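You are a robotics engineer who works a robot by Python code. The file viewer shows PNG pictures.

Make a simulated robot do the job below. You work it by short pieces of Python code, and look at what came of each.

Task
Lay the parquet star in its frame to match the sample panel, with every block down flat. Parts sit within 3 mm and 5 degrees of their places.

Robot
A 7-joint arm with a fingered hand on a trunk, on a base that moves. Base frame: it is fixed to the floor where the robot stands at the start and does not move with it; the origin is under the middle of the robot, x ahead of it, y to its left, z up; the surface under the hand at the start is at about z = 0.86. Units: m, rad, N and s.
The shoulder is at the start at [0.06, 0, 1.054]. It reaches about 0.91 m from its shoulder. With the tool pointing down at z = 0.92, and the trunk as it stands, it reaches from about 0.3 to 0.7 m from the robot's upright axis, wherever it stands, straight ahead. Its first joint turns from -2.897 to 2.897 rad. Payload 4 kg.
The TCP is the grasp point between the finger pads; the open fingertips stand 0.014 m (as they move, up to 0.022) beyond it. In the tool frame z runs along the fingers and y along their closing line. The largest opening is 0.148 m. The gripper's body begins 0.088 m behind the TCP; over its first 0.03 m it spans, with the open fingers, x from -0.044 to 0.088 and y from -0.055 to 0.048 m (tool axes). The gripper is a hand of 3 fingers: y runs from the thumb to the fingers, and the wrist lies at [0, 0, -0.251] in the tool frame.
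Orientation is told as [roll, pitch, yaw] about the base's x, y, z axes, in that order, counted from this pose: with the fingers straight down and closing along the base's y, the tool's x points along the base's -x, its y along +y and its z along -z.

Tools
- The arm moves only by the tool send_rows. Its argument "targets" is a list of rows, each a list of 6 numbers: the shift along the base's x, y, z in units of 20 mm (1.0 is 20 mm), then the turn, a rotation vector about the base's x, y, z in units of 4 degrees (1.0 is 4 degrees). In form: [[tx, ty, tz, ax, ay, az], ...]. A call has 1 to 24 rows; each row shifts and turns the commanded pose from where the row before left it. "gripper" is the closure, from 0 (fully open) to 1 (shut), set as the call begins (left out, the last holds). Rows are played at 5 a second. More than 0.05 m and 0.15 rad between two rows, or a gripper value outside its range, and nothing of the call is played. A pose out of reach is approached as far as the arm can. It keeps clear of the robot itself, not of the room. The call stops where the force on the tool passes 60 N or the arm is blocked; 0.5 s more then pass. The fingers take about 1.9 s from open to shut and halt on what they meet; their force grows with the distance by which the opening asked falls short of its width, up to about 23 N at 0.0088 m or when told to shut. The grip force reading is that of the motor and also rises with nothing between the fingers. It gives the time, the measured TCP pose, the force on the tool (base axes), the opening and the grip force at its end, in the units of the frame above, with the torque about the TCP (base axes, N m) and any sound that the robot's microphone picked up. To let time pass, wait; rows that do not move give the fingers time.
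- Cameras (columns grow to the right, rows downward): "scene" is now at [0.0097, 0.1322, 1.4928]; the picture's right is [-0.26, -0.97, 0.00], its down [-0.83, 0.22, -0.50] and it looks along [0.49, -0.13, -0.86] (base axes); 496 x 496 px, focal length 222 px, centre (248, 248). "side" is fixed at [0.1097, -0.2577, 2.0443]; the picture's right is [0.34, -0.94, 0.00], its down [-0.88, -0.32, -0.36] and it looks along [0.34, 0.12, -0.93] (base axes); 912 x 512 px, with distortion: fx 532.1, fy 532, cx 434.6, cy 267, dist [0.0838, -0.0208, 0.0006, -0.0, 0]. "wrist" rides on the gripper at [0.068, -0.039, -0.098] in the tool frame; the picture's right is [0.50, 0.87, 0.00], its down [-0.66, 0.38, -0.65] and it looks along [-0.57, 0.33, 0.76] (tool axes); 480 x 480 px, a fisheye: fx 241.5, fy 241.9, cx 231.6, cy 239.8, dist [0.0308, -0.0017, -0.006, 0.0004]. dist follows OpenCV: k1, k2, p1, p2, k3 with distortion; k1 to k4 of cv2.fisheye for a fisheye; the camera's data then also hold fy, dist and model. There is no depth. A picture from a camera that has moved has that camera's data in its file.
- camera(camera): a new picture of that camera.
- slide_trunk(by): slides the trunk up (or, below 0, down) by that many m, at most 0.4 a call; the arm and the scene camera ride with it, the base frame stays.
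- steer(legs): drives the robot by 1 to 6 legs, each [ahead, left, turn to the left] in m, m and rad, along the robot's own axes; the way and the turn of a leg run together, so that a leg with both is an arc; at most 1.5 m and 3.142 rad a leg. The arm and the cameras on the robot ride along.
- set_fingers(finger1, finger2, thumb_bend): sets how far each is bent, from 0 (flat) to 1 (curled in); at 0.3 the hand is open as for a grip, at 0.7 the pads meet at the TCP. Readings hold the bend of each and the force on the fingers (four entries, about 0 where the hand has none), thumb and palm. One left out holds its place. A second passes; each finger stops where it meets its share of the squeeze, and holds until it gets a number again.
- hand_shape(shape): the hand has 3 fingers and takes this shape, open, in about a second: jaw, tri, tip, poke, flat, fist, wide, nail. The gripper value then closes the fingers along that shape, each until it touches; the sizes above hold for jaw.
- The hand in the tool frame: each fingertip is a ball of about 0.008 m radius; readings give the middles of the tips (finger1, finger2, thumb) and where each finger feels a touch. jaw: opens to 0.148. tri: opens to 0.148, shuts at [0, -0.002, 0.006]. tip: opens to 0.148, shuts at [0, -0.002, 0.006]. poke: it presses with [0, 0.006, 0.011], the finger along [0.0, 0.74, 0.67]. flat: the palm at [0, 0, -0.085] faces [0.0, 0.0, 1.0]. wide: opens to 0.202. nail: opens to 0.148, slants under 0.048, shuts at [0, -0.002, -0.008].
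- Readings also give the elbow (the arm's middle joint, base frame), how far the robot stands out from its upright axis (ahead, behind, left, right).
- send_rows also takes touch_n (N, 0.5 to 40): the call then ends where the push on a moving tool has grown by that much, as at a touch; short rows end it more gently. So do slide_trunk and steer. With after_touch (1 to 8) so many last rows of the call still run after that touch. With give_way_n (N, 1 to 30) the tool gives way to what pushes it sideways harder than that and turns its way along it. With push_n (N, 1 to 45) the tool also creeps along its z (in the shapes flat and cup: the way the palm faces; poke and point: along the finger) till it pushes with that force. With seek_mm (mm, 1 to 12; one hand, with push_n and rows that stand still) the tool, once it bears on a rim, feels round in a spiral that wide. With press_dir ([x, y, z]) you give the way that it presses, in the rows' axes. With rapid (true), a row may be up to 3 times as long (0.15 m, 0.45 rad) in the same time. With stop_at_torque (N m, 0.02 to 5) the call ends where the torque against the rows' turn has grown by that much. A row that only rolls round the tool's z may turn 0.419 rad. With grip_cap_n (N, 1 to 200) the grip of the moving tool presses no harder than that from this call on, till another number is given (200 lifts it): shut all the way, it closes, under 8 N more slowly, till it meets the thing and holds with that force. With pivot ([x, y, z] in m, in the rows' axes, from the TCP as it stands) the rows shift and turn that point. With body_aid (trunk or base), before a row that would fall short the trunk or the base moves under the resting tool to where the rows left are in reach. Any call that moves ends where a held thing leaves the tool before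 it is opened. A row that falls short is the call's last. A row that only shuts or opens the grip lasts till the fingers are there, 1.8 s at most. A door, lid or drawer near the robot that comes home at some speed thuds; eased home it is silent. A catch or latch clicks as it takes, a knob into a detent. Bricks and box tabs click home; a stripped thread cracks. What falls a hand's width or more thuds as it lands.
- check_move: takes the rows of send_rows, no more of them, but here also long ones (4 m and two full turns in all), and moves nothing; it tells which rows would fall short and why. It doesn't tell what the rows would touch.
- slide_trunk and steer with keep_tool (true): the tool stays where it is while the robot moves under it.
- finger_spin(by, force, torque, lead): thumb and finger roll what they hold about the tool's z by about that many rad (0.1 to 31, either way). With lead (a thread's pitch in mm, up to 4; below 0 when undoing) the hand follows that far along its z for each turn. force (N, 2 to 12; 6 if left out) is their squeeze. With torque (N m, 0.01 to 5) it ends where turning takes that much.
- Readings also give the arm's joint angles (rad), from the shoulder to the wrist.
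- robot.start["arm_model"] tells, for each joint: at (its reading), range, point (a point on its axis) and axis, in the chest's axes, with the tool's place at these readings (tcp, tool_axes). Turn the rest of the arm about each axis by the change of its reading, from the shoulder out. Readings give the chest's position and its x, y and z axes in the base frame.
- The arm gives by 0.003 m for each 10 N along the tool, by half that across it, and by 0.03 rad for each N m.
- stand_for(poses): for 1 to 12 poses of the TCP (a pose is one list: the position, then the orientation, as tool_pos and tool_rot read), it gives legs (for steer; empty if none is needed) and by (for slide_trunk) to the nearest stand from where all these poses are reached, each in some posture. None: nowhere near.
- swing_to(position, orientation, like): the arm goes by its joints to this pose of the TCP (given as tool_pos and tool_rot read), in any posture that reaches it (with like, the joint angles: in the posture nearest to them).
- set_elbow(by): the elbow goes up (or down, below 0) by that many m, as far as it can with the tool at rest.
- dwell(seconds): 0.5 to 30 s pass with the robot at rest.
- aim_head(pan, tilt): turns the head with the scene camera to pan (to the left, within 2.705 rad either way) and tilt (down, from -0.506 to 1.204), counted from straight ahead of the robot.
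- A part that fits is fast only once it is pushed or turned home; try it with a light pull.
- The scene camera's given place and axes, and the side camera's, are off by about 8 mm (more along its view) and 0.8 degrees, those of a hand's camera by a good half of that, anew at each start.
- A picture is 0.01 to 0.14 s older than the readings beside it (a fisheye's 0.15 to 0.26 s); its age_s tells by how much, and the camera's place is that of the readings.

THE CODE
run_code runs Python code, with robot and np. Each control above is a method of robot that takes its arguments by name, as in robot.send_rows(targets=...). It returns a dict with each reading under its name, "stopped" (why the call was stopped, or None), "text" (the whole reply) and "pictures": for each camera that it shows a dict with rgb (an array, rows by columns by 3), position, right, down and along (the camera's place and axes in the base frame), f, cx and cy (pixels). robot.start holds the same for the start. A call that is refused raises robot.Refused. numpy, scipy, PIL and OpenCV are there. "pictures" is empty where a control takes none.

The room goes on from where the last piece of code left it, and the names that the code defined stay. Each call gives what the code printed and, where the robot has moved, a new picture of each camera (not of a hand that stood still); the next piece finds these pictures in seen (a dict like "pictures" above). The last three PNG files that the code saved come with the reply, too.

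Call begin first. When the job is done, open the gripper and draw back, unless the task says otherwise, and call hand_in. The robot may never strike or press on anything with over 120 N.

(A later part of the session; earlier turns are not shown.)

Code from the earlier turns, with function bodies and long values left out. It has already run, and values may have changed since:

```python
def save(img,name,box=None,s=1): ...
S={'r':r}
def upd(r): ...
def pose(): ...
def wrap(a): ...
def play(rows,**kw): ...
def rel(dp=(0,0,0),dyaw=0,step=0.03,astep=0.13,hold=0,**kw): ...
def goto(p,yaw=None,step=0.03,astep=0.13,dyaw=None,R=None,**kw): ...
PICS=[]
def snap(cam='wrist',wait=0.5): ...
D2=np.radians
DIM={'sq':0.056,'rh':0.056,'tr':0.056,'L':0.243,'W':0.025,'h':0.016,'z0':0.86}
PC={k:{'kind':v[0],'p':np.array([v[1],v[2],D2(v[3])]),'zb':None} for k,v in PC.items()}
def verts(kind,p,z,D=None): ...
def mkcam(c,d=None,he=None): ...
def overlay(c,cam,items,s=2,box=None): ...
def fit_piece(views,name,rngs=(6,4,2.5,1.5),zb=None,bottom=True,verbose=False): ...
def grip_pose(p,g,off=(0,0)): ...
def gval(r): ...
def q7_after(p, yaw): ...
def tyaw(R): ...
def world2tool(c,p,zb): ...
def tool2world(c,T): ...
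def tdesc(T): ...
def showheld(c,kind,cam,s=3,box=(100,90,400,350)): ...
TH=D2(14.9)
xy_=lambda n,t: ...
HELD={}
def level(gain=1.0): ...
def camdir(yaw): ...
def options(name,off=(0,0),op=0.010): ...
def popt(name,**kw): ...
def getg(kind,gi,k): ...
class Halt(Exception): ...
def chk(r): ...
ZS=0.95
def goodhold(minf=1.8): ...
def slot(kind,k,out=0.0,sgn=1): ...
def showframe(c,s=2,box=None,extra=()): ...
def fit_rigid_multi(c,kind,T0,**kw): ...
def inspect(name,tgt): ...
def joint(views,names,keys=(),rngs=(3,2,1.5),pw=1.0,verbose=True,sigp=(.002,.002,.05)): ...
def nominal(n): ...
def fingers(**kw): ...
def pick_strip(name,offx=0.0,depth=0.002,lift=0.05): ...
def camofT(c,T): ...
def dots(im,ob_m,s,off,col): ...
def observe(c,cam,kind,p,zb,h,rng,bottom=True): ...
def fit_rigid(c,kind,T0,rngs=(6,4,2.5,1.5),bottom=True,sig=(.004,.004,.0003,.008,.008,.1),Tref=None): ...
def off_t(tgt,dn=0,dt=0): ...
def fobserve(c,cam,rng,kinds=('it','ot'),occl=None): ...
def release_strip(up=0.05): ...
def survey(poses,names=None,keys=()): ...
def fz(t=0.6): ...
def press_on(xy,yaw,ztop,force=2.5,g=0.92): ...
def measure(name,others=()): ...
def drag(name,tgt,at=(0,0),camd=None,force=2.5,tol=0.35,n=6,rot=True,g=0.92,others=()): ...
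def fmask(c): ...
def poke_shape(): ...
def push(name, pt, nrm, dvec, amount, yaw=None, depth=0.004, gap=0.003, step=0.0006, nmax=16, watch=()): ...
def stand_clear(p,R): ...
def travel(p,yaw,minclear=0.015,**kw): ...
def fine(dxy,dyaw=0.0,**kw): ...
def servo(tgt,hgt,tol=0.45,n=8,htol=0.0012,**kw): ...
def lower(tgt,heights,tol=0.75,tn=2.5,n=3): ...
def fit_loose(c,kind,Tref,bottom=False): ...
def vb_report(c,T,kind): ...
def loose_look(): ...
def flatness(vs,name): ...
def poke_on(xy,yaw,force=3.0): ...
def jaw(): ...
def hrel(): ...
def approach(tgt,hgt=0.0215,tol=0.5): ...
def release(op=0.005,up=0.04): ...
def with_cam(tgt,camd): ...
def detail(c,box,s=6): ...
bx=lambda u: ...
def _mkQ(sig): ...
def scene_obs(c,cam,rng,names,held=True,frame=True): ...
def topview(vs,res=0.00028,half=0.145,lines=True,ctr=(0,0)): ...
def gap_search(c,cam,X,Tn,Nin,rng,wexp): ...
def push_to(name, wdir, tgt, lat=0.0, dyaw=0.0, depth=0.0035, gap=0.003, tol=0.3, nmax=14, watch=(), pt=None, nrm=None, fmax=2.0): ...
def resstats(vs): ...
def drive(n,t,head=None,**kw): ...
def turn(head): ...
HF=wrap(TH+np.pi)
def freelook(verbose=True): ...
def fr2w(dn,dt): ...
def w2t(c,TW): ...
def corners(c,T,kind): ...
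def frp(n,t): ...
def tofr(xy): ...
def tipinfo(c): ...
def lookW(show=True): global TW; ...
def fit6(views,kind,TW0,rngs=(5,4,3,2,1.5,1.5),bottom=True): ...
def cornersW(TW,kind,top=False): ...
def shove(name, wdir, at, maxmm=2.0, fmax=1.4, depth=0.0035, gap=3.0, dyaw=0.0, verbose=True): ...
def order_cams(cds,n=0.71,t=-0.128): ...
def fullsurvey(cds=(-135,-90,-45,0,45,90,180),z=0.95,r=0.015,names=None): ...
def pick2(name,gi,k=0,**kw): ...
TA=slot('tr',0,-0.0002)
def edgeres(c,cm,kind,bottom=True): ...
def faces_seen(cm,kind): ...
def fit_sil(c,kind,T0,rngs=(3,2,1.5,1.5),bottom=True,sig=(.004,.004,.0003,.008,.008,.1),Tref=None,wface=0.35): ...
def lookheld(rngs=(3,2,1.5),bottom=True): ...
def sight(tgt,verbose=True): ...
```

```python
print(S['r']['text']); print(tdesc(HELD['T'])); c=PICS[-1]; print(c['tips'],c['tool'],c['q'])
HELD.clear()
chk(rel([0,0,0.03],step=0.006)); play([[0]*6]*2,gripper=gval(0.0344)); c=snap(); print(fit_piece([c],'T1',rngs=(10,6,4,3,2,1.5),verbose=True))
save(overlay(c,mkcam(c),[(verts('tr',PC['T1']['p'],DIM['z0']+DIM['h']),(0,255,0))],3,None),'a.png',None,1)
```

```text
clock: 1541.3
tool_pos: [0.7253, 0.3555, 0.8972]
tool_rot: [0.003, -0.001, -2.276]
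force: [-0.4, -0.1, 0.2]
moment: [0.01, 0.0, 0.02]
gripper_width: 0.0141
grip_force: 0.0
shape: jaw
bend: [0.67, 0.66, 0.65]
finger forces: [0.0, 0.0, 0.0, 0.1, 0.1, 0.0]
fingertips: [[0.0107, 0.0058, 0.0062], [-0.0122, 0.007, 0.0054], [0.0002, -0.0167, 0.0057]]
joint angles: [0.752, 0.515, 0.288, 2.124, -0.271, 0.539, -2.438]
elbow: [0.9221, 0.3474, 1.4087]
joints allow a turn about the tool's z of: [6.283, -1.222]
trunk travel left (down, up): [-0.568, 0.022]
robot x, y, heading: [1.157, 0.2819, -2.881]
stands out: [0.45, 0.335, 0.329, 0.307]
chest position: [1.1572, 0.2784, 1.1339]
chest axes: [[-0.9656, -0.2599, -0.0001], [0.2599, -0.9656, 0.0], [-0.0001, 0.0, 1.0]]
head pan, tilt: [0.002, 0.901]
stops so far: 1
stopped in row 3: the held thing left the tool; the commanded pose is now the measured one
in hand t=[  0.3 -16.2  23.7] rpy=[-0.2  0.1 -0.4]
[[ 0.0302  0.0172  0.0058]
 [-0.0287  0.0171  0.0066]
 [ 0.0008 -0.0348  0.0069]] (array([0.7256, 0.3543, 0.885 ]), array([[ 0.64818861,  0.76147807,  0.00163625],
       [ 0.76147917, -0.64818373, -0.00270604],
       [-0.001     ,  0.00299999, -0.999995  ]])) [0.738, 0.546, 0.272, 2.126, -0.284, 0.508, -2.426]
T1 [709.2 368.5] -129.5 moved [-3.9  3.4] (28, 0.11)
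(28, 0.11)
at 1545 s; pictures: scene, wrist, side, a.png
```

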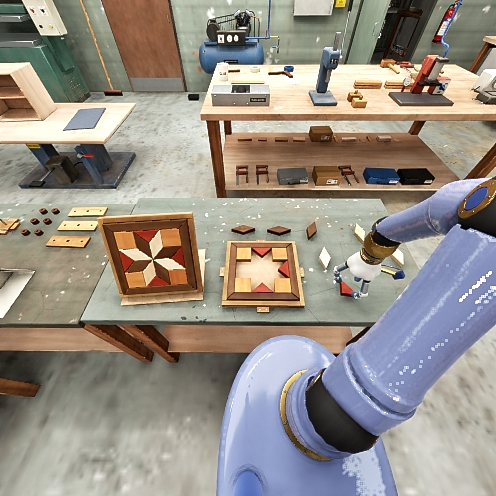

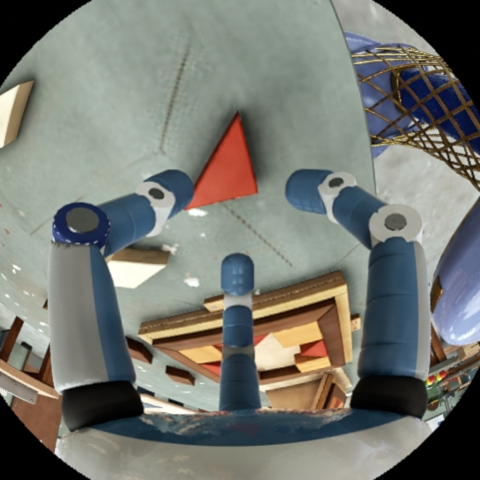

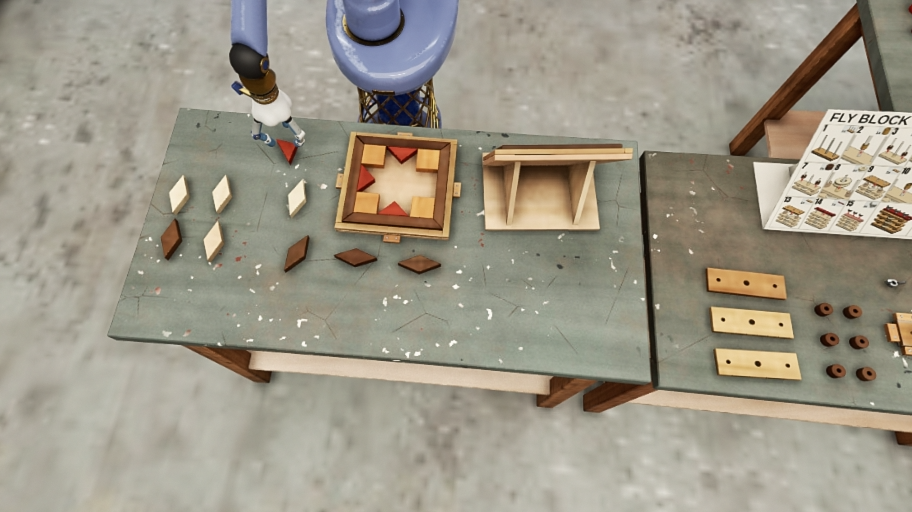

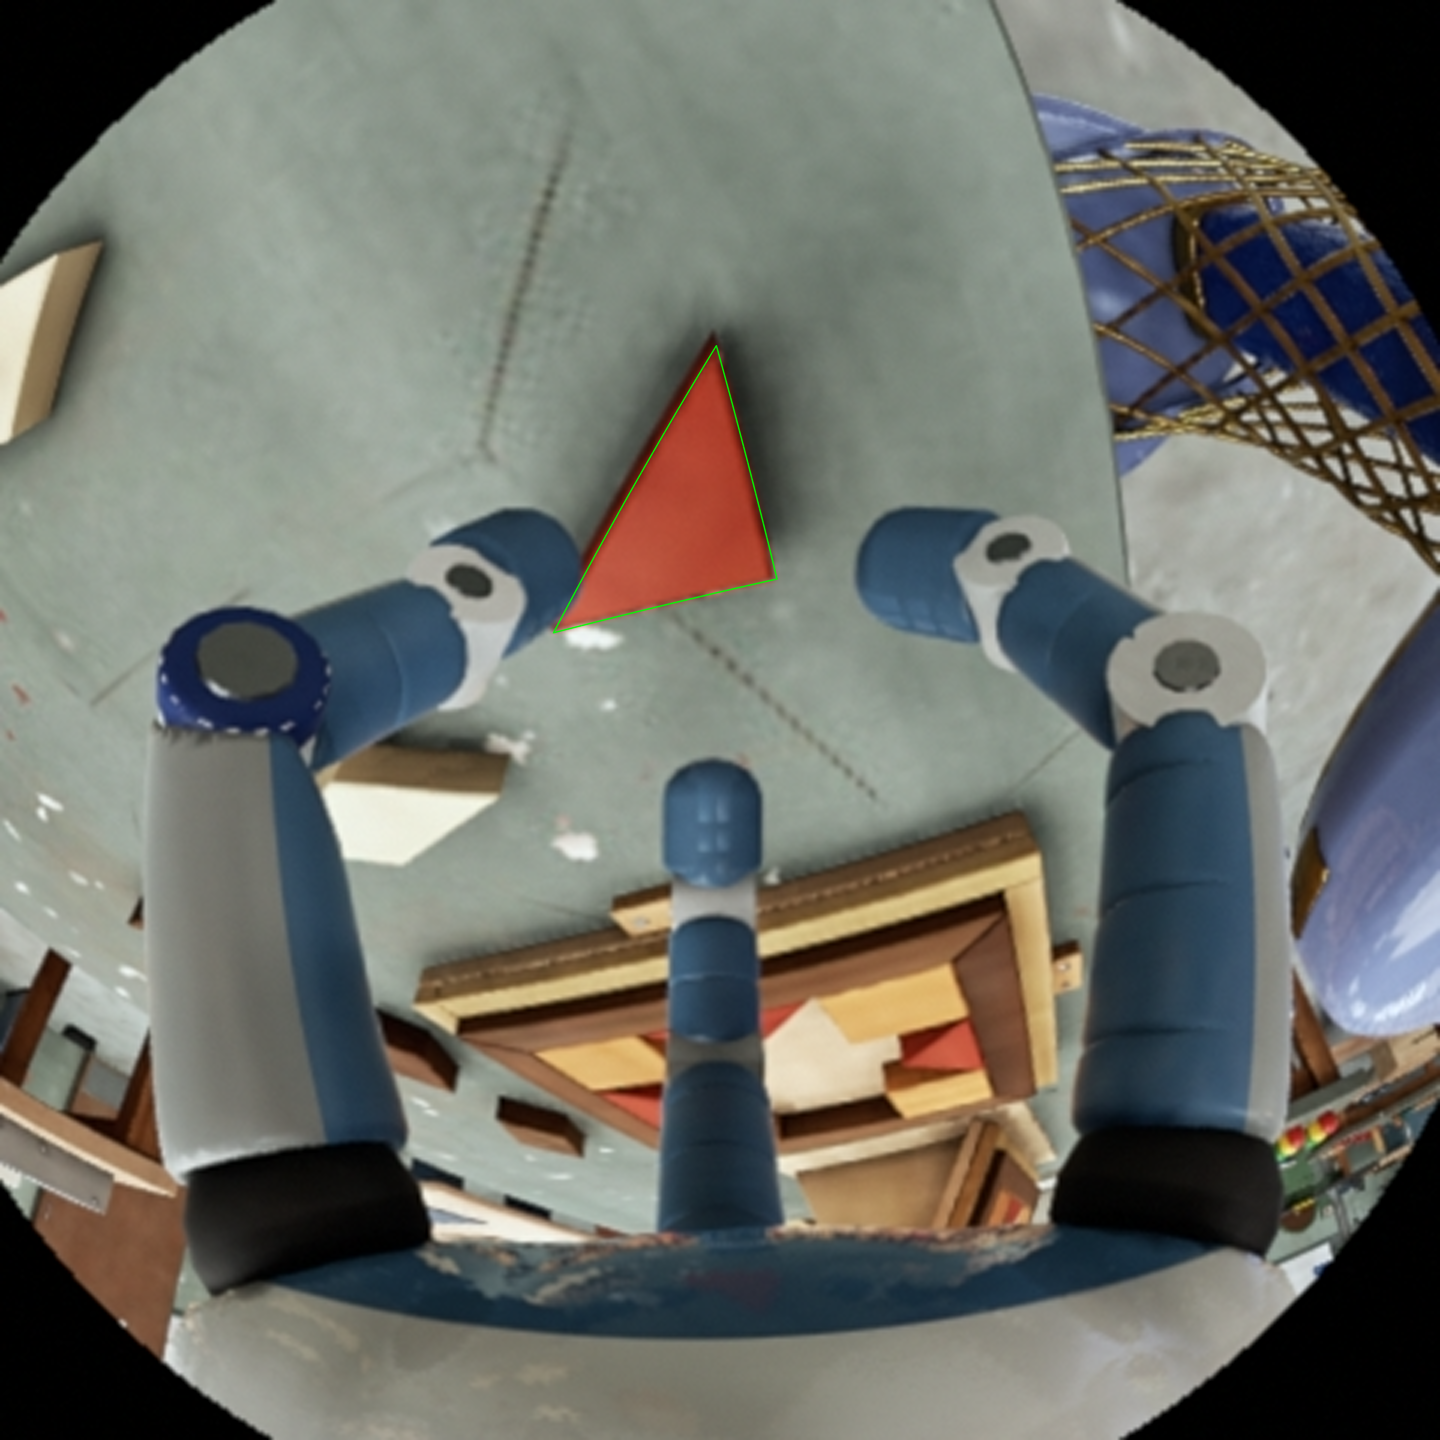

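```python
pick2('T1',0,0,depth=0.0016,cap=5,lift=0.05); goodhold(); HELD['Tref']=HELD['T']; PC['T1']['slot']=('tr',3,1)
TA=off_t(slot('tr',3,-0.0001),dn=0.0); print(approach(TA,tol=0.6), hrel(), tdesc(HELD['T']),S['r']['finger forces'],S['r']['joint angles'])
save(showframe(S['c'],3),'a.png',None,1)
```

```text
T1 [707.8 368.8] -129.9 moved [-1.3  0.3] (98, 0.11)
  at grip: off [-0.3  0.2  0.2] 0.2 (98, 0.11)
  held in hand t=[  0.5 -17.1  22.2] rpy=[-0.2  0.3 -0.7] (56, 0.11, 0.57) ff [2.3 2.7 3.5] r [22.  23.4 23. ]
  err [ 1.44 -0.06  0.63] h 30.4 tilt [-0.2  0.5] (55, 0.09, 0.59) (63, 463, 0.31) inhand [  0.6 -17.3  22.1]
  err [-0.02 -0.68  0.02] h 21.7 tilt [-0.1  0.4] (52, 0.14, 0.58) (40, 430, 0.29) inhand [  0.6 -17.3  22.1]
  err [-0.12  0.17  0.08] h 21.5 tilt [-0.1  0.4] (53, 0.14, 0.6) (35, 439, 0.25) inhand [  0.7 -17.4  22.1]
True 0.013428518108581148 in hand t=[  0.7 -17.4  22.1] rpy=[-0.2  0.2 -0.1] [3.1, 3.8, 0.0, 0.0, 4.9, 0.0] [-0.674, 0.625, -0.349, 1.843, 0.3, 0.726, 1.733]
at 1569 s; pictures: scene, wrist, side, a.png
```

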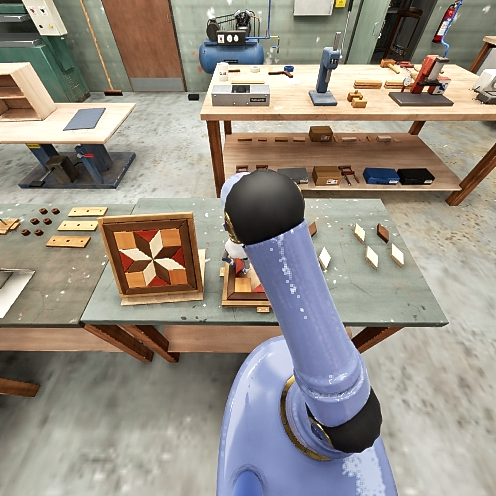

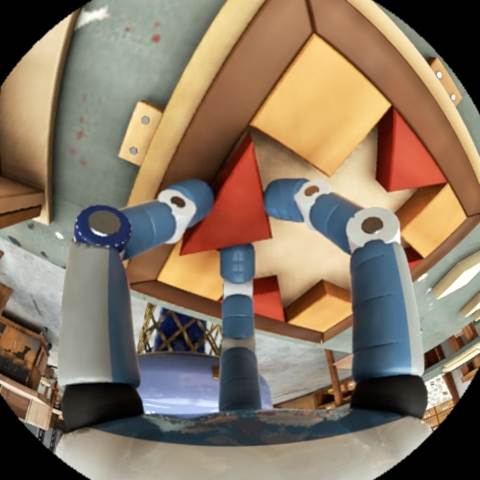

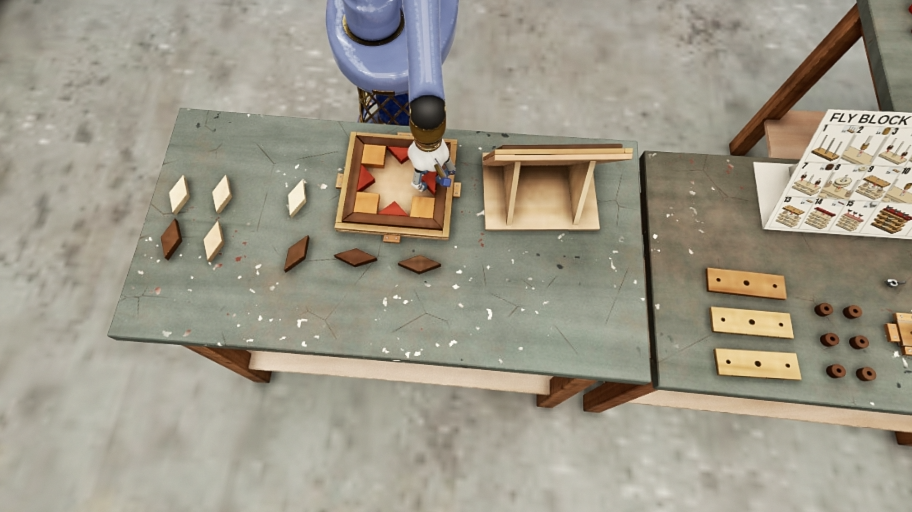

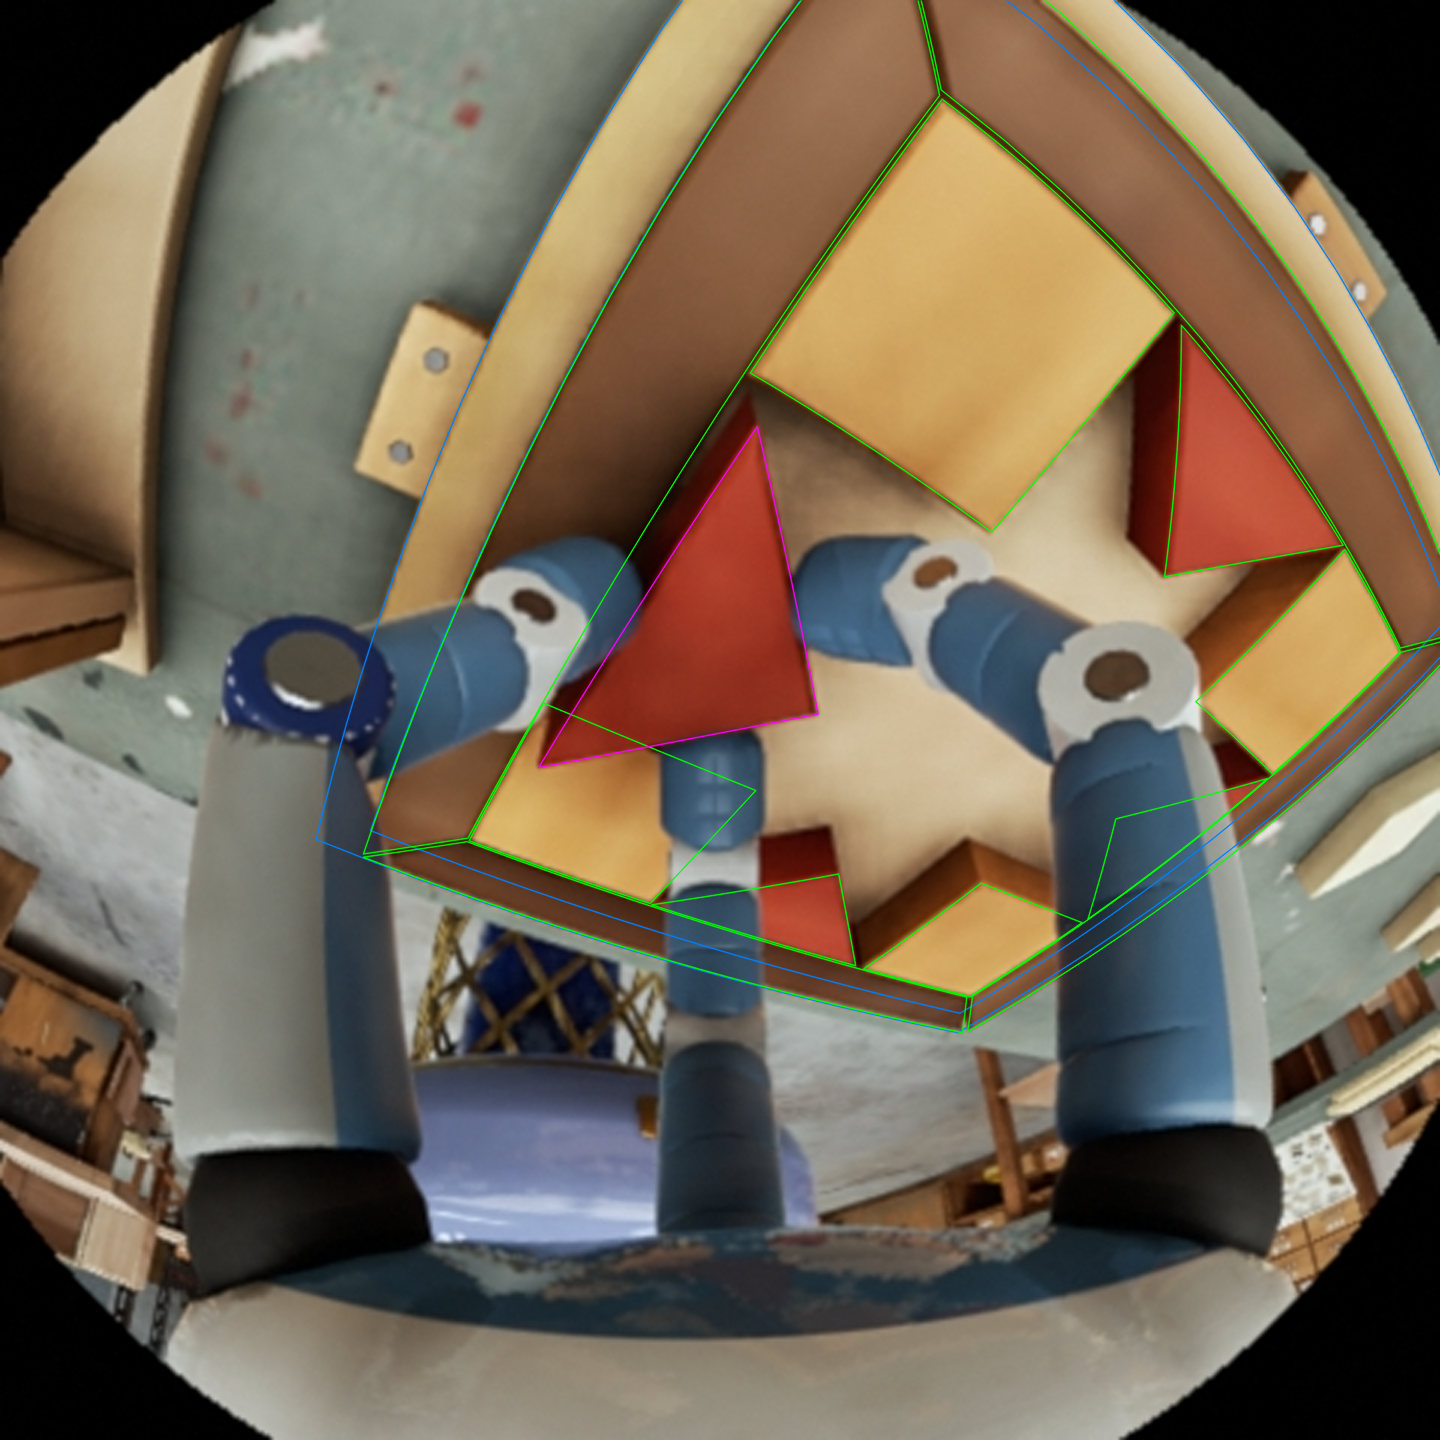

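```python
TB=slot('tr',3,0.0006)
ok=lower(TA,[0.016],tol=0.8)
if ok: ok=lower(TB,[hrel()-0.0004],tol=0.55,n=4)
print(ok,S['r']['finger forces'],S['r']['mean force'])
if ok:
    release(); c=inspect('T1',nominal('T1')); save(showframe(c,3),'a.png',None,1)
```

```text
err [-0.61  0.13 -0.14] h 16.4 tilt [0.  0.5] (42, 0.17, 0.56) (25, 428, 0.25) inhand [  0.7 -17.2  22.1]
  err [ 0.13  0.47 -0.07] h 12.0 tilt [0.1 0.5] (43, 0.21, 0.56) (17, 411, 0.24) inhand [  0.6 -17.1  22.1]
True [3.1, 4.0, 0.0, 0.0, 4.7, 0.0] [-0.1, 0.13, -0.25]
  T1 lies at [ 0.48  0.3  -0.9 ] free fit: h -0.8 tilt [0.7 0.5] (83, 574, 0.24) (60, 0.18)
at 1576 s; pictures: scene, wrist, side, a.png
```

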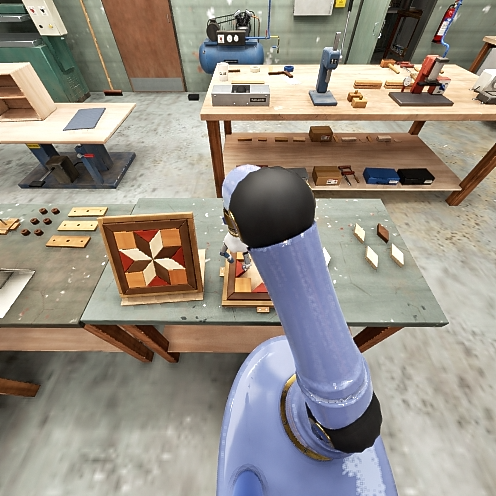

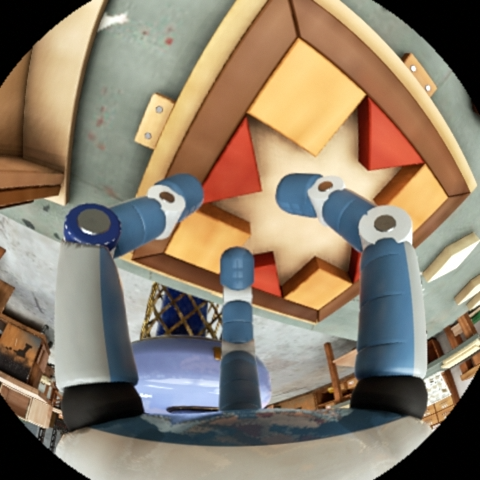

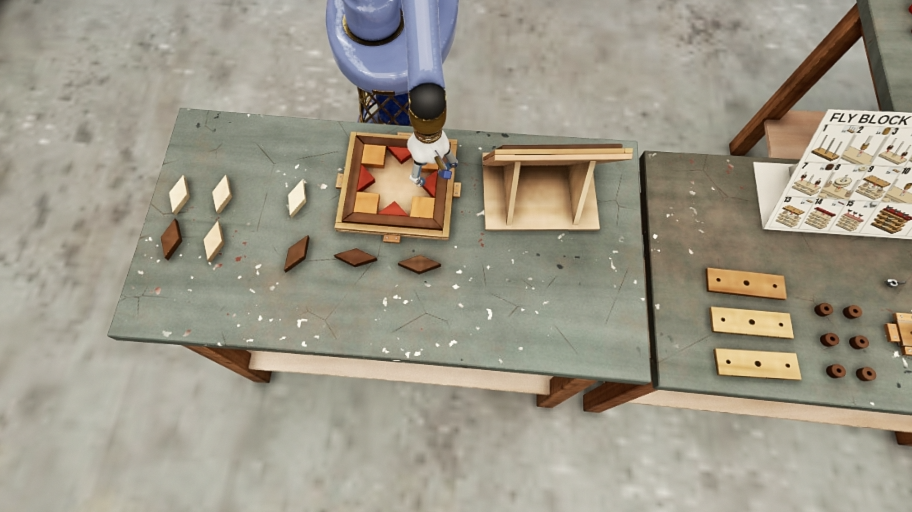

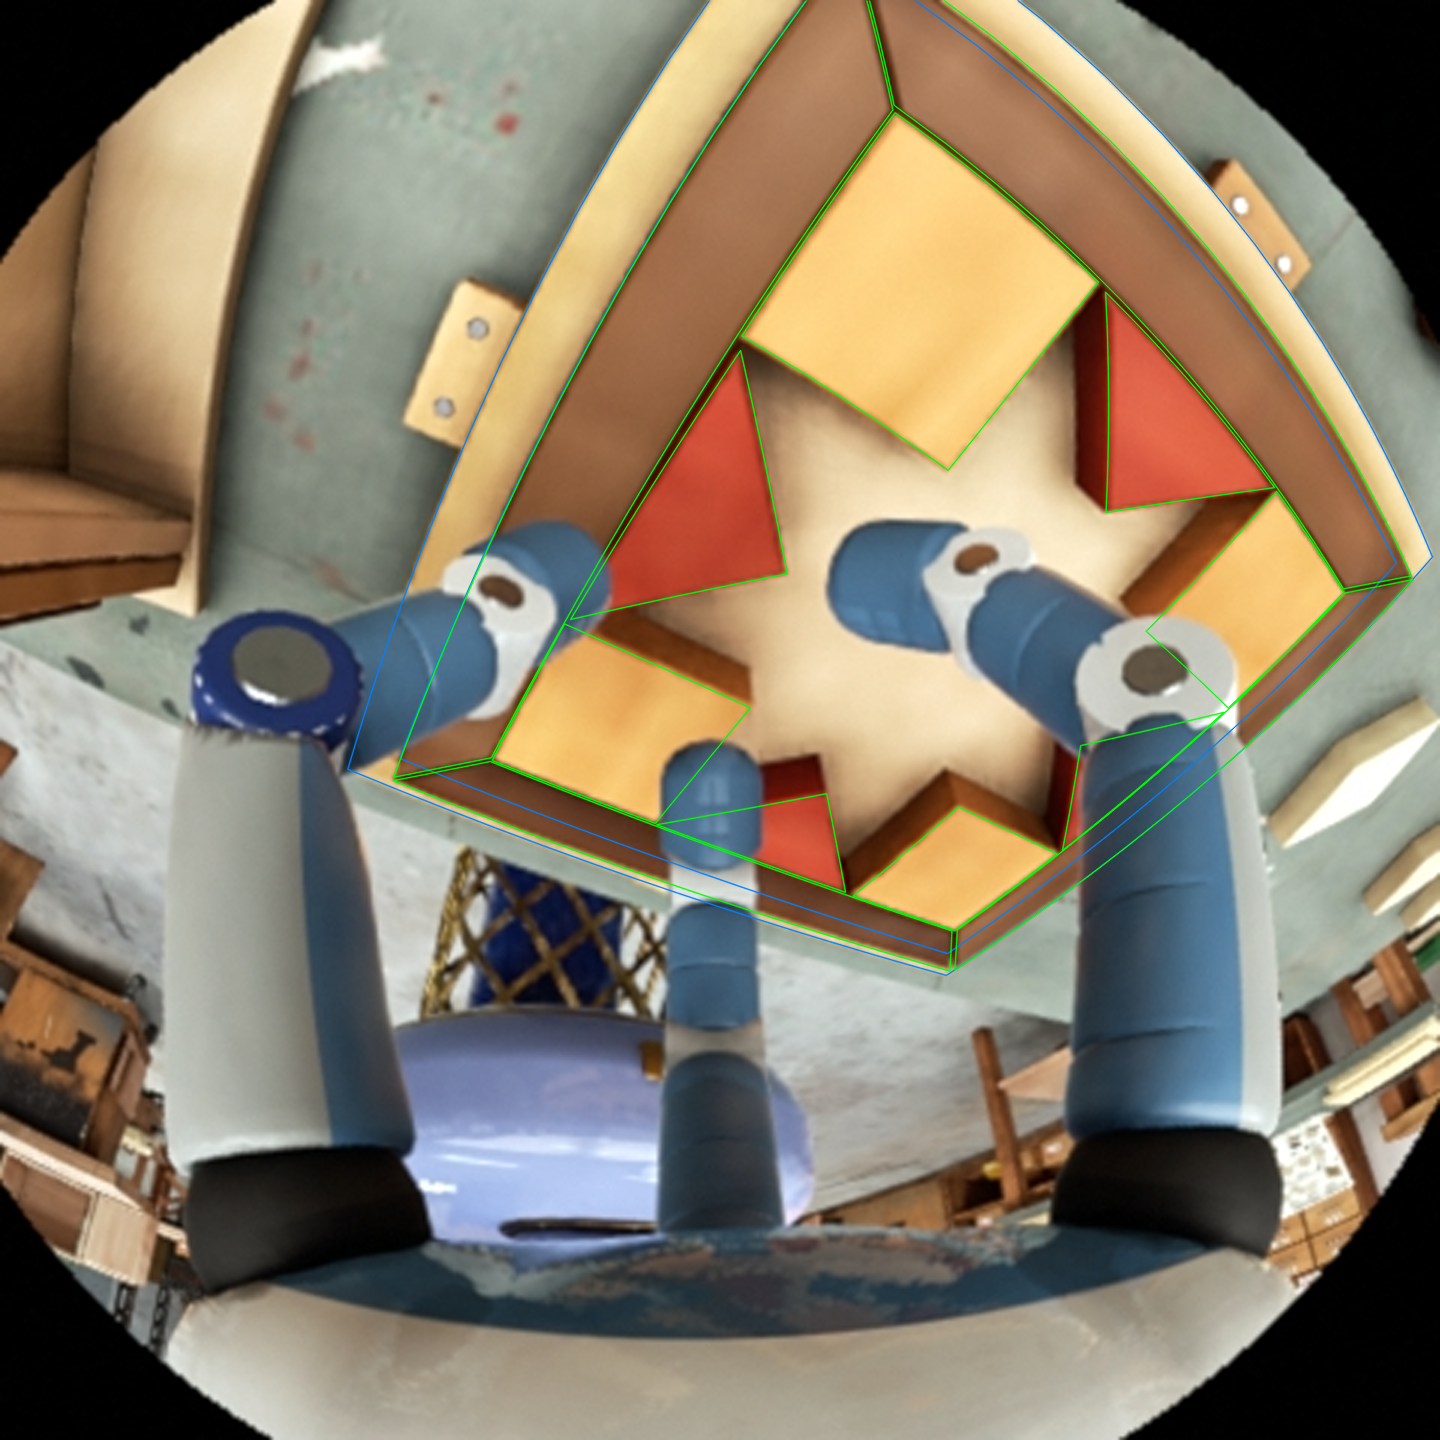

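```python
push_to('T2',(0.7,1),off_t(nominal('T2'),0.6,-0.1),lat=0.002)
push_to('T1',(-0.6,-1),off_t(nominal('T1'),0.0,-0.7),lat=0.0)
jaw(); vs=fullsurvey(); save(topview(vs),'top.png',None,1)
```

```text
pushed T2 need 1.4 [-0.32, 0.13, 0.15, 0.11, 0.67, 1.2] F [-0.03, 0.04, 0.03] (42, 242, 0.3)
  now T2 [ 0.61 -0.   -0.45] (38, 321, 0.23)
  pushed T1 need 1.1 [-0.04, -0.06, 0.16, 0.15, 0.95] F [0.1, 0.25, 0.24] (31, 474, 0.3)
  now T1 [-0.12 -0.77  0.31] (59, 578, 0.32)
  med 0.288 5755 SQa[-0.7  0.6  0.1] SQb[0.6 0.7 0.1] SQc[-0.3 -0.7  0.3] SQd[-0.6 -0.5  0.3] T1[-0.4 -0.7  0.5] T2[0.5 0.3 0. ] T3[-0.6  0.6  0.4] T4[-0.2  0.9  0.2] S1[-0.5 -1.2 -0.1] S2[-0.6  0.3  0. ] S3[-0.7 -0.5  0.1] S4[ 0.4 -0.7  0.1]
at 1635 s; pictures: scene, wrist, side, top.png
```

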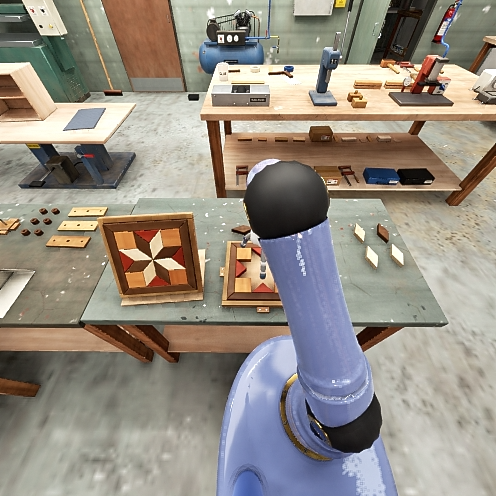

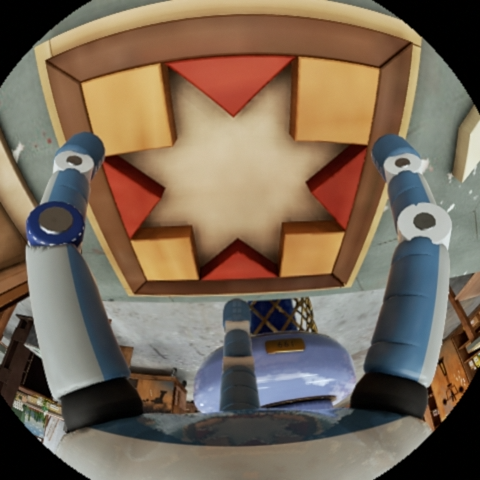

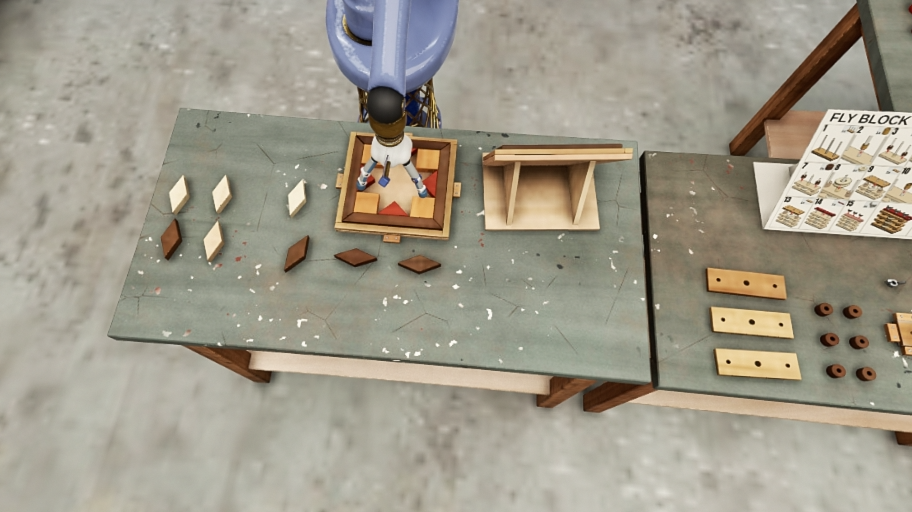

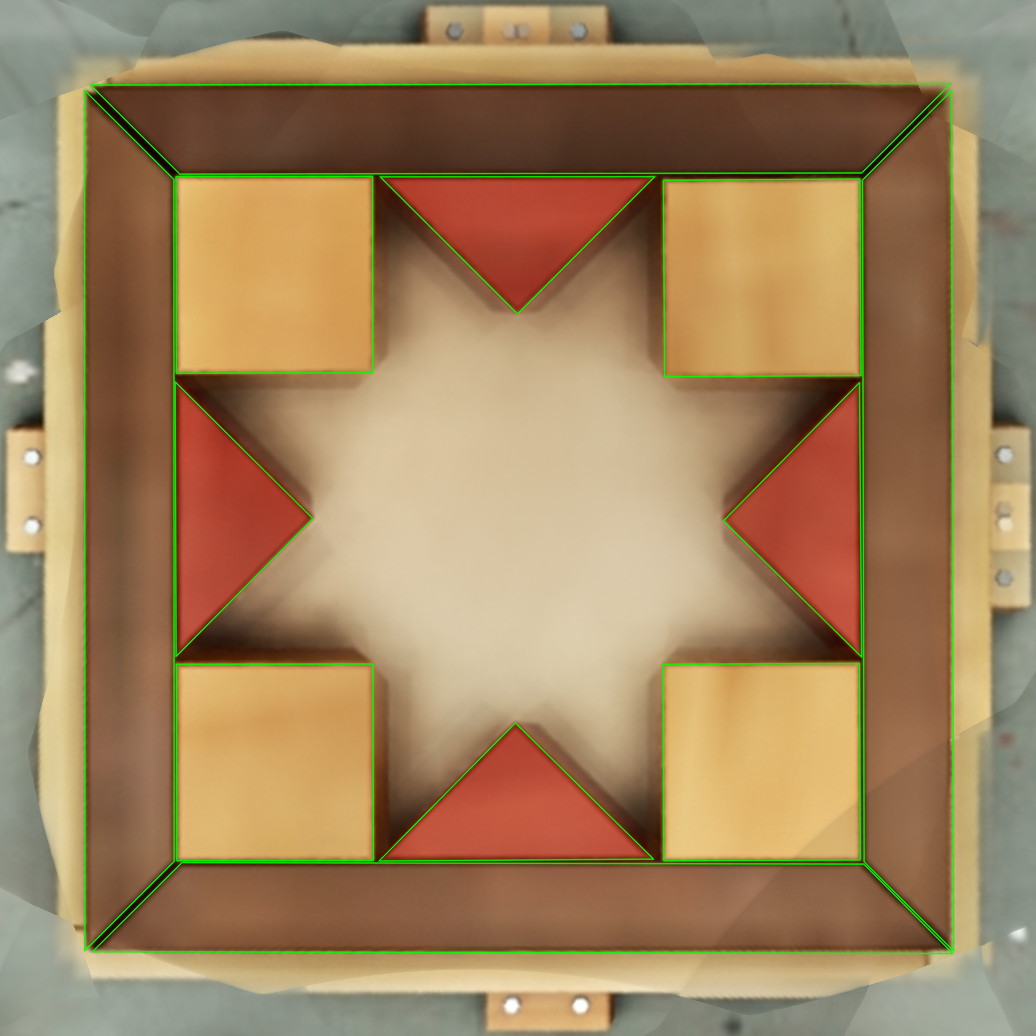

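```python
shove('SQc',(1,0),(68,-62.5),fmax=1.1,dyaw=-0.3)
jaw(); chk(goto(np.r_[pose()[0][:2],0.96]))
for n in('D1','D2','D3'):
    for o in options(n):
        if o['k']==0: print(n,{k:float(v) for k,v in o.items() if k!='g'})
    print(robot.stand_for(poses=[[float(PC[n]['p'][0]),float(PC[n]['p'][1]),z,0,0,0.0] for z in (0.88,0.96)])['text'])
for k in range(4):
    for s in(1,-1):
        t=slot('rh',k,0,s); print(k,s,tofr(t).round(1),[ (round(np.degrees(wrap(camdir(y)-TH))),round(q7_after(t[:2],y)[1],2)) for y in (t[2],t[2]+np.pi)])
```

```text
shove SQc (1, 0) [0.0, 0.0, 0.0, 0.0, 0.2, 0.1, 0.6, 1.1, 2.0] past contact 1.8 now [ 0.62 -0.24  0.11] (52, 373, 0.22)
D1 {'gi': 0.0, 'k': 0.0, 'yaw': -7.0, 'cam': -168.0, 'clear': 37.7, 'q7': 2.19}
D1 {'gi': 1.0, 'k': 0.0, 'yaw': 173.0, 'cam': 12.0, 'clear': 46.3, 'q7': -0.94}
legs: [[0.0, -0.075, 0.0]]
by: 0.0
D2 {'gi': 0.0, 'k': 0.0, 'yaw': -75.0, 'cam': 124.0, 'clear': 33.1, 'q7': -2.69}
D2 {'gi': 1.0, 'k': 0.0, 'yaw': 105.0, 'cam': -56.0, 'clear': 14.9, 'q7': 0.45}
legs: []
by: 0.0
D3 {'gi': 0.0, 'k': 0.0, 'yaw': -72.0, 'cam': 127.0, 'clear': 35.1, 'q7': -2.51}
D3 {'gi': 1.0, 'k': 0.0, 'yaw': 108.0, 'cam': -53.0, 'clear': 19.0, 'q7': 0.63}
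legs: None
by: None
0 1 [47.8 19.8] [(-124, np.float64(1.82)), (56, np.float64(-1.32))]
0 -1 [ 47.8 -19.8] [(-169, np.float64(2.71)), (11, np.float64(-0.43))]
1 1 [-19.8  47.8] [(-34, np.float64(0.16)), (146, np.float64(-2.98))]
1 -1 [19.8 47.8] [(-79, np.float64(0.96)), (101, np.float64(-2.19))]
2 1 [-47.8 -19.8] [(56, np.float64(-1.28)), (-124, np.float64(1.86))]
2 -1 [-47.8  19.8] [(11, np.float64(-0.58)), (-169, np.float64(2.56))]
3 1 [ 19.8 -47.8] [(146, np.float64(-2.75)), (-34, np.float64(0.39))]
3 -1 [-19.8 -47.8] [(101, np.float64(-1.99)), (-79, np.float64(1.15))]
at 1665 s; pictures: scene, wrist, side
```

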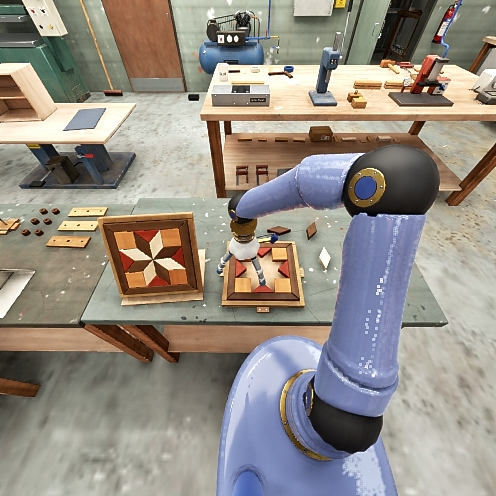

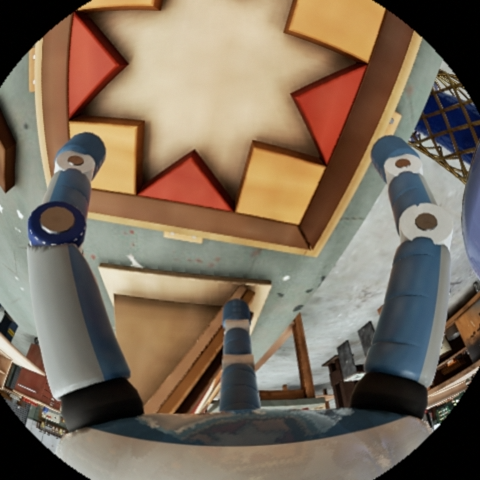

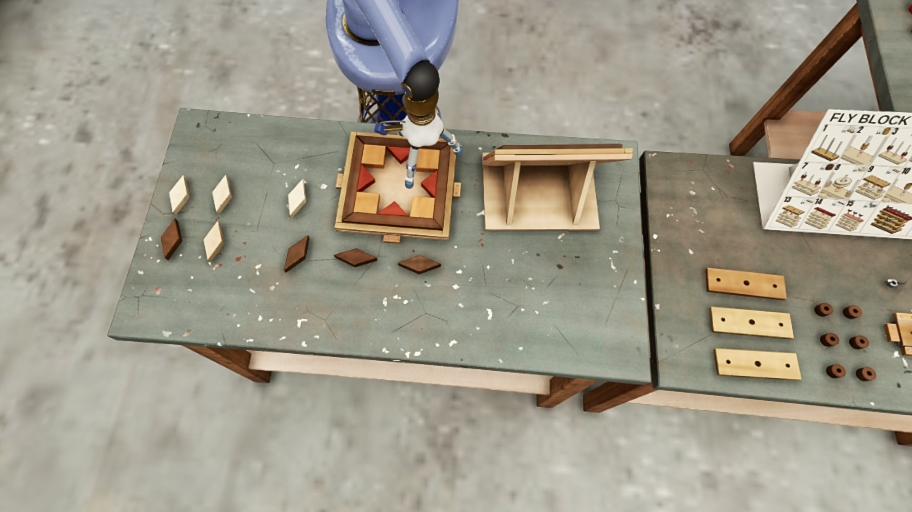

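```python
yaw=D2(105); chk(travel(np.r_[xy_(0.74,-0.06),0.97],yaw))
r=drive(1.174,-0.07,HF); print(r['stopped'])
for n in('D1','D2','D3'):
    p0=pose()[0]
    for z in(0.945,0.885):
        d=np.r_[PC[n]['p'][:2],z]-p0; print(n,z,robot.check_move(targets=[list(map(float,np.r_[d/0.02,0,0,0]))])['text'].replace('\n',' | ')[:200])
```

```text
base n,t [ 1.167 -0.071] head -179.9
None
D1 0.945 every row is in reach | fingertips at the last pose, as now bent (base frame): [[0.445, 0.134, 0.94], [0.408, 0.271, 0.939], [0.545, 0.235, 0.939]]
D1 0.885 every row is in reach | fingertips at the last pose, as now bent (base frame): [[0.445, 0.134, 0.88], [0.408, 0.271, 0.879], [0.545, 0.235, 0.879]]
D2 0.945 every row is in reach | fingertips at the last pose, as now bent (base frame): [[0.479, 0.002, 0.94], [0.441, 0.139, 0.939], [0.579, 0.103, 0.939]]
D2 0.885 every row is in reach | fingertips at the last pose, as now bent (base frame): [[0.479, 0.002, 0.88], [0.441, 0.139, 0.879], [0.579, 0.103, 0.879]]
D3 0.945 every row is in reach | fingertips at the last pose, as now bent (base frame): [[0.514, -0.146, 0.94], [0.476, -0.009, 0.939], [0.614, -0.045, 0.939]]
D3 0.885 every row is in reach | fingertips at the last pose, as now bent (base frame): [[0.514, -0.146, 0.88], [0.476, -0.009, 0.879], [0.614, -0.045, 0.879]]
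at 1671 s; pictures: scene, wrist, side
```

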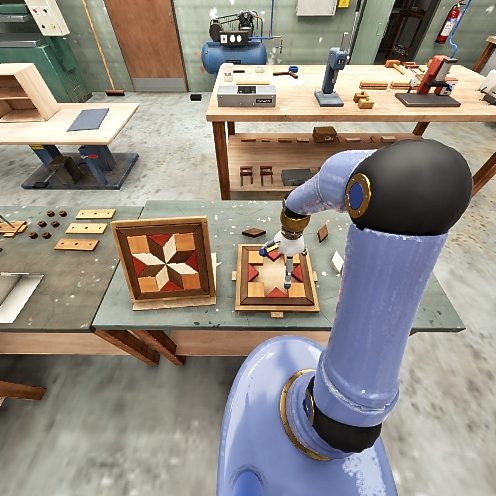

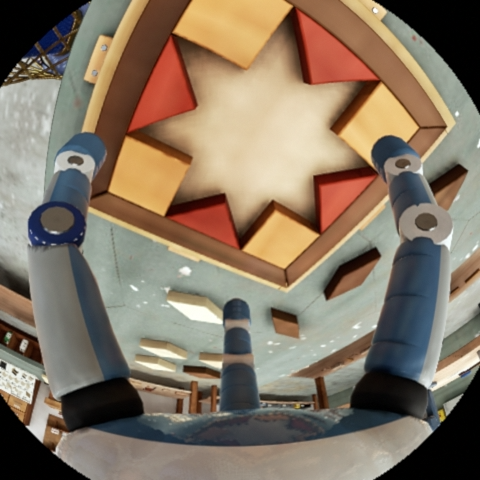

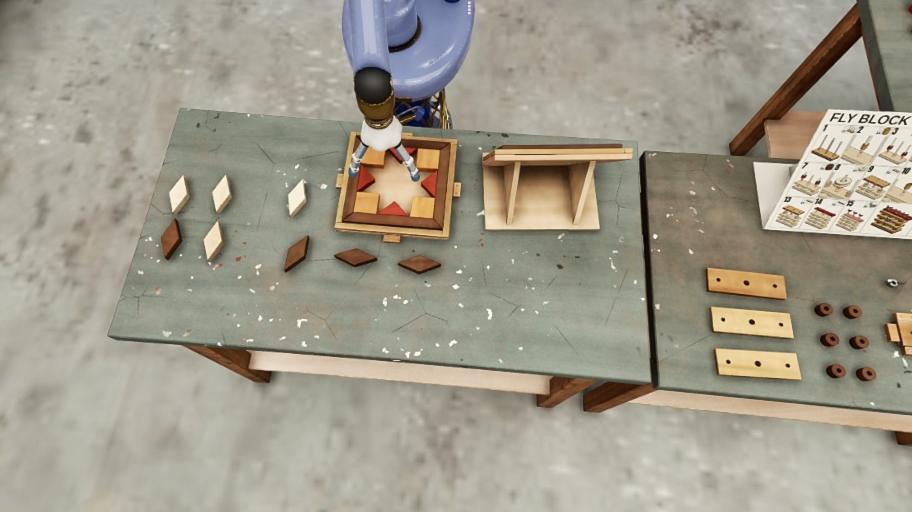

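```python
def pick(name,gi,k=0,off=(0,0),depth=0.0014,op=0.010,cap=5,lift=0.05):
    pc=PC[name]; g=getg(pc['kind'],gi,k); zb=pc['zb'] or DIM['z0']; zt=zb+DIM['h']
    xy,yaw=grip_pose(pc['p'],g,off)
    if pose()[0][2]<ZS-0.01: chk(goto(np.r_[pose()[0][:2],ZS]))
    chk(travel(np.r_[xy,max(ZS,pose()[0][2]-0.05)],yaw,gripper=gval(g[2]+op))); chk(goto(np.r_[xy,zt+0.045])); level()
    c=snap(); p0=pc['p'].copy(); q=fit_piece([c],name,rngs=(8,5,3,2,1.5),verbose=True); S['c']=c
    if q[1]>0.4 or q[0]<35 or np.linalg.norm((pc['p']-p0)[:2])>0.008: raise Halt('doubtful fit')
    cam=mkcam(c); xy,yaw=grip_pose(pc['p'],g,off)
    chk(rel(np.r_[xy-cam['tp'][:2],zt+0.022-cam['tp'][2]],wrap(yaw-tyaw(cam['tR'])),step=0.012))
    chk(rel([0,0,-0.022+0.006-depth+0.001],step=0.004,touch_n=3))
    for it in range(4):
        c=snap(); S['c']=c
        T0,q,cm=fit_sil(c,pc['kind'],world2tool(c,pc['p'],zb),rngs=(4,2.5,1.5,1.5),sig=(.003,.003,.0006,.003,.003,.1))
        p_,z_,_=tool2world(c,T0); cam=mkcam(c); xy,yaw=grip_pose(p_,g,off)
        dp=np.r_[xy-cam['tp'][:2],z_+DIM['h']+0.006-depth-cam['tp'][2]]; dy=wrap(yaw-tyaw(cam['tR']))
        if np.linalg.norm(dp[:2])<0.0009 and -0.0004<dp[2]<0.0007 and abs(dy)<D2(1) or it==3: break
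        rel(dp,dy)
    print('  at grip: off',(dp*1000).round(1),round(np.degrees(dy),1),q,tdesc(T0))
    r=play([[0]*6]*3,gripper=1.0,grip_cap_n=cap); HELD.update(name=name,T=T0,g=g,depth=depth,off=off); log=[]
    for i in range(8):
        upd(robot.dwell(seconds=0.5)); log.append(S['r']['grip_force'])
        if log[-1]>cap*0.85 and i>0: break
    print('  grip',log,np.array(S['r']['finger forces'])[[0,1,4]])
    chk(rel([0,0,0.006],step=0.002)); chk(rel([0,0,0.006],step=0.003)); c,q=lookheld((5,3,2,1.5)); S['c']=c
    print('  held',tdesc(HELD['T']),q,'ff',np.array(S['r']['finger forces'])[[0,1,4]],'r',(np.hypot(c['tips'][:,0],c['tips'][:,1])*1000).round(1))
    if q[1]>0.4 or abs(HELD['T'][1][2]-T0[1][2])>0.004 or S['r']['grip_force']<cap*0.5: raise Halt('doubtful hold')
    if lift: chk(rel([0,0,lift],step=0.012))
pick2('D3',1,0,lift=0.0); c=S['c']; ob=edgeres(c,c['cm'],'rh'); save(showheld(c,'rh',c['cm'],6,(150,90,330,310)),'a.png',None,1)
```

```text
D3 [535.3 -66.9] -72.1 moved [ 0.8 -0.9] (104, 0.19)
  at grip: off [-0.  -0.2 -0. ] 0.0 (95, 0.12) in hand t=[ 0.1 -2.3 22.6] rpy=[  -0.3    0.2 -180. ]
  grip [4.5, 4.9] [4.2 2.7 5.6]
  held in hand t=[ 1.8 -5.3 22.6] rpy=[ -0.4   0.1 178.1] (72, 0.13, 0.61) ff [3.9 2.5 6. ] r [28.3 25.5 32. ]
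  top 0 [0.05, 0.09, 0.14, 0.18, 0.23, 0.27, 0.32, 0.36, 0.41, 0.45, 0.5, 0.55, 0.59, 0.64, 0.68, 0.73, 0.77, 0.82, 0.86, 0.91] [0.7, 0.9, 0.9, 0.9, 0.7, 0.5, 0.5, -0.0, -0.0, -0.3, -0.5, -0.3, -0.3, -0.3, -1.9, -1.3, -1.7, -1.8, -2.1, -2.0]
  top 1 [0.18, 0.23, 0.27, 0.32, 0.36, 0.41, 0.45, 0.5, 0.55, 0.59, 0.64, 0.68, 0.73, 0.77, 0.82, 0.86, 0.91, 0.95] [0.2, 0.5, 0.5, 0.6, 0.5, 0.2, 0.0, -0.0, 0.2, 0.1, -0.1, -0.2, -0.4, 0.2, 0.0, -0.1, -0.2, -0.3]
  top 2 [0.05, 0.09, 0.14, 0.18, 0.23, 0.27, 0.32, 0.36, 0.41, 0.77, 0.82, 0.86, 0.91, 0.95] [-0.1, -0.0, -0.2, -0.1, 0.0, -0.1, -0.1, -0.1, -0.0, -0.2, -0.0, 0.0, -0.1, -0.0]
  top 3 [0.05, 0.09, 0.14, 0.18, 0.23, 0.64, 0.68, 0.73, 0.77, 0.82, 0.86, 0.91, 0.95] [0.4, 0.4, 0.3, 0.3, 0.1, 0.1, 0.0, 0.0, -0.0, 0.1, -0.1, -0.1, -0.1]
  bot 0 [0.05, 0.09, 0.14, 0.18, 0.23, 0.27, 0.32, 0.36, 0.41, 0.86, 0.91, 0.95] [-0.1, -0.0, 0.0, -0.0, -0.0, -0.1, -0.2, -0.2, 0.0, -0.2, -0.2, -0.1]
at 1686 s; pictures: scene, wrist, side, a.png
```

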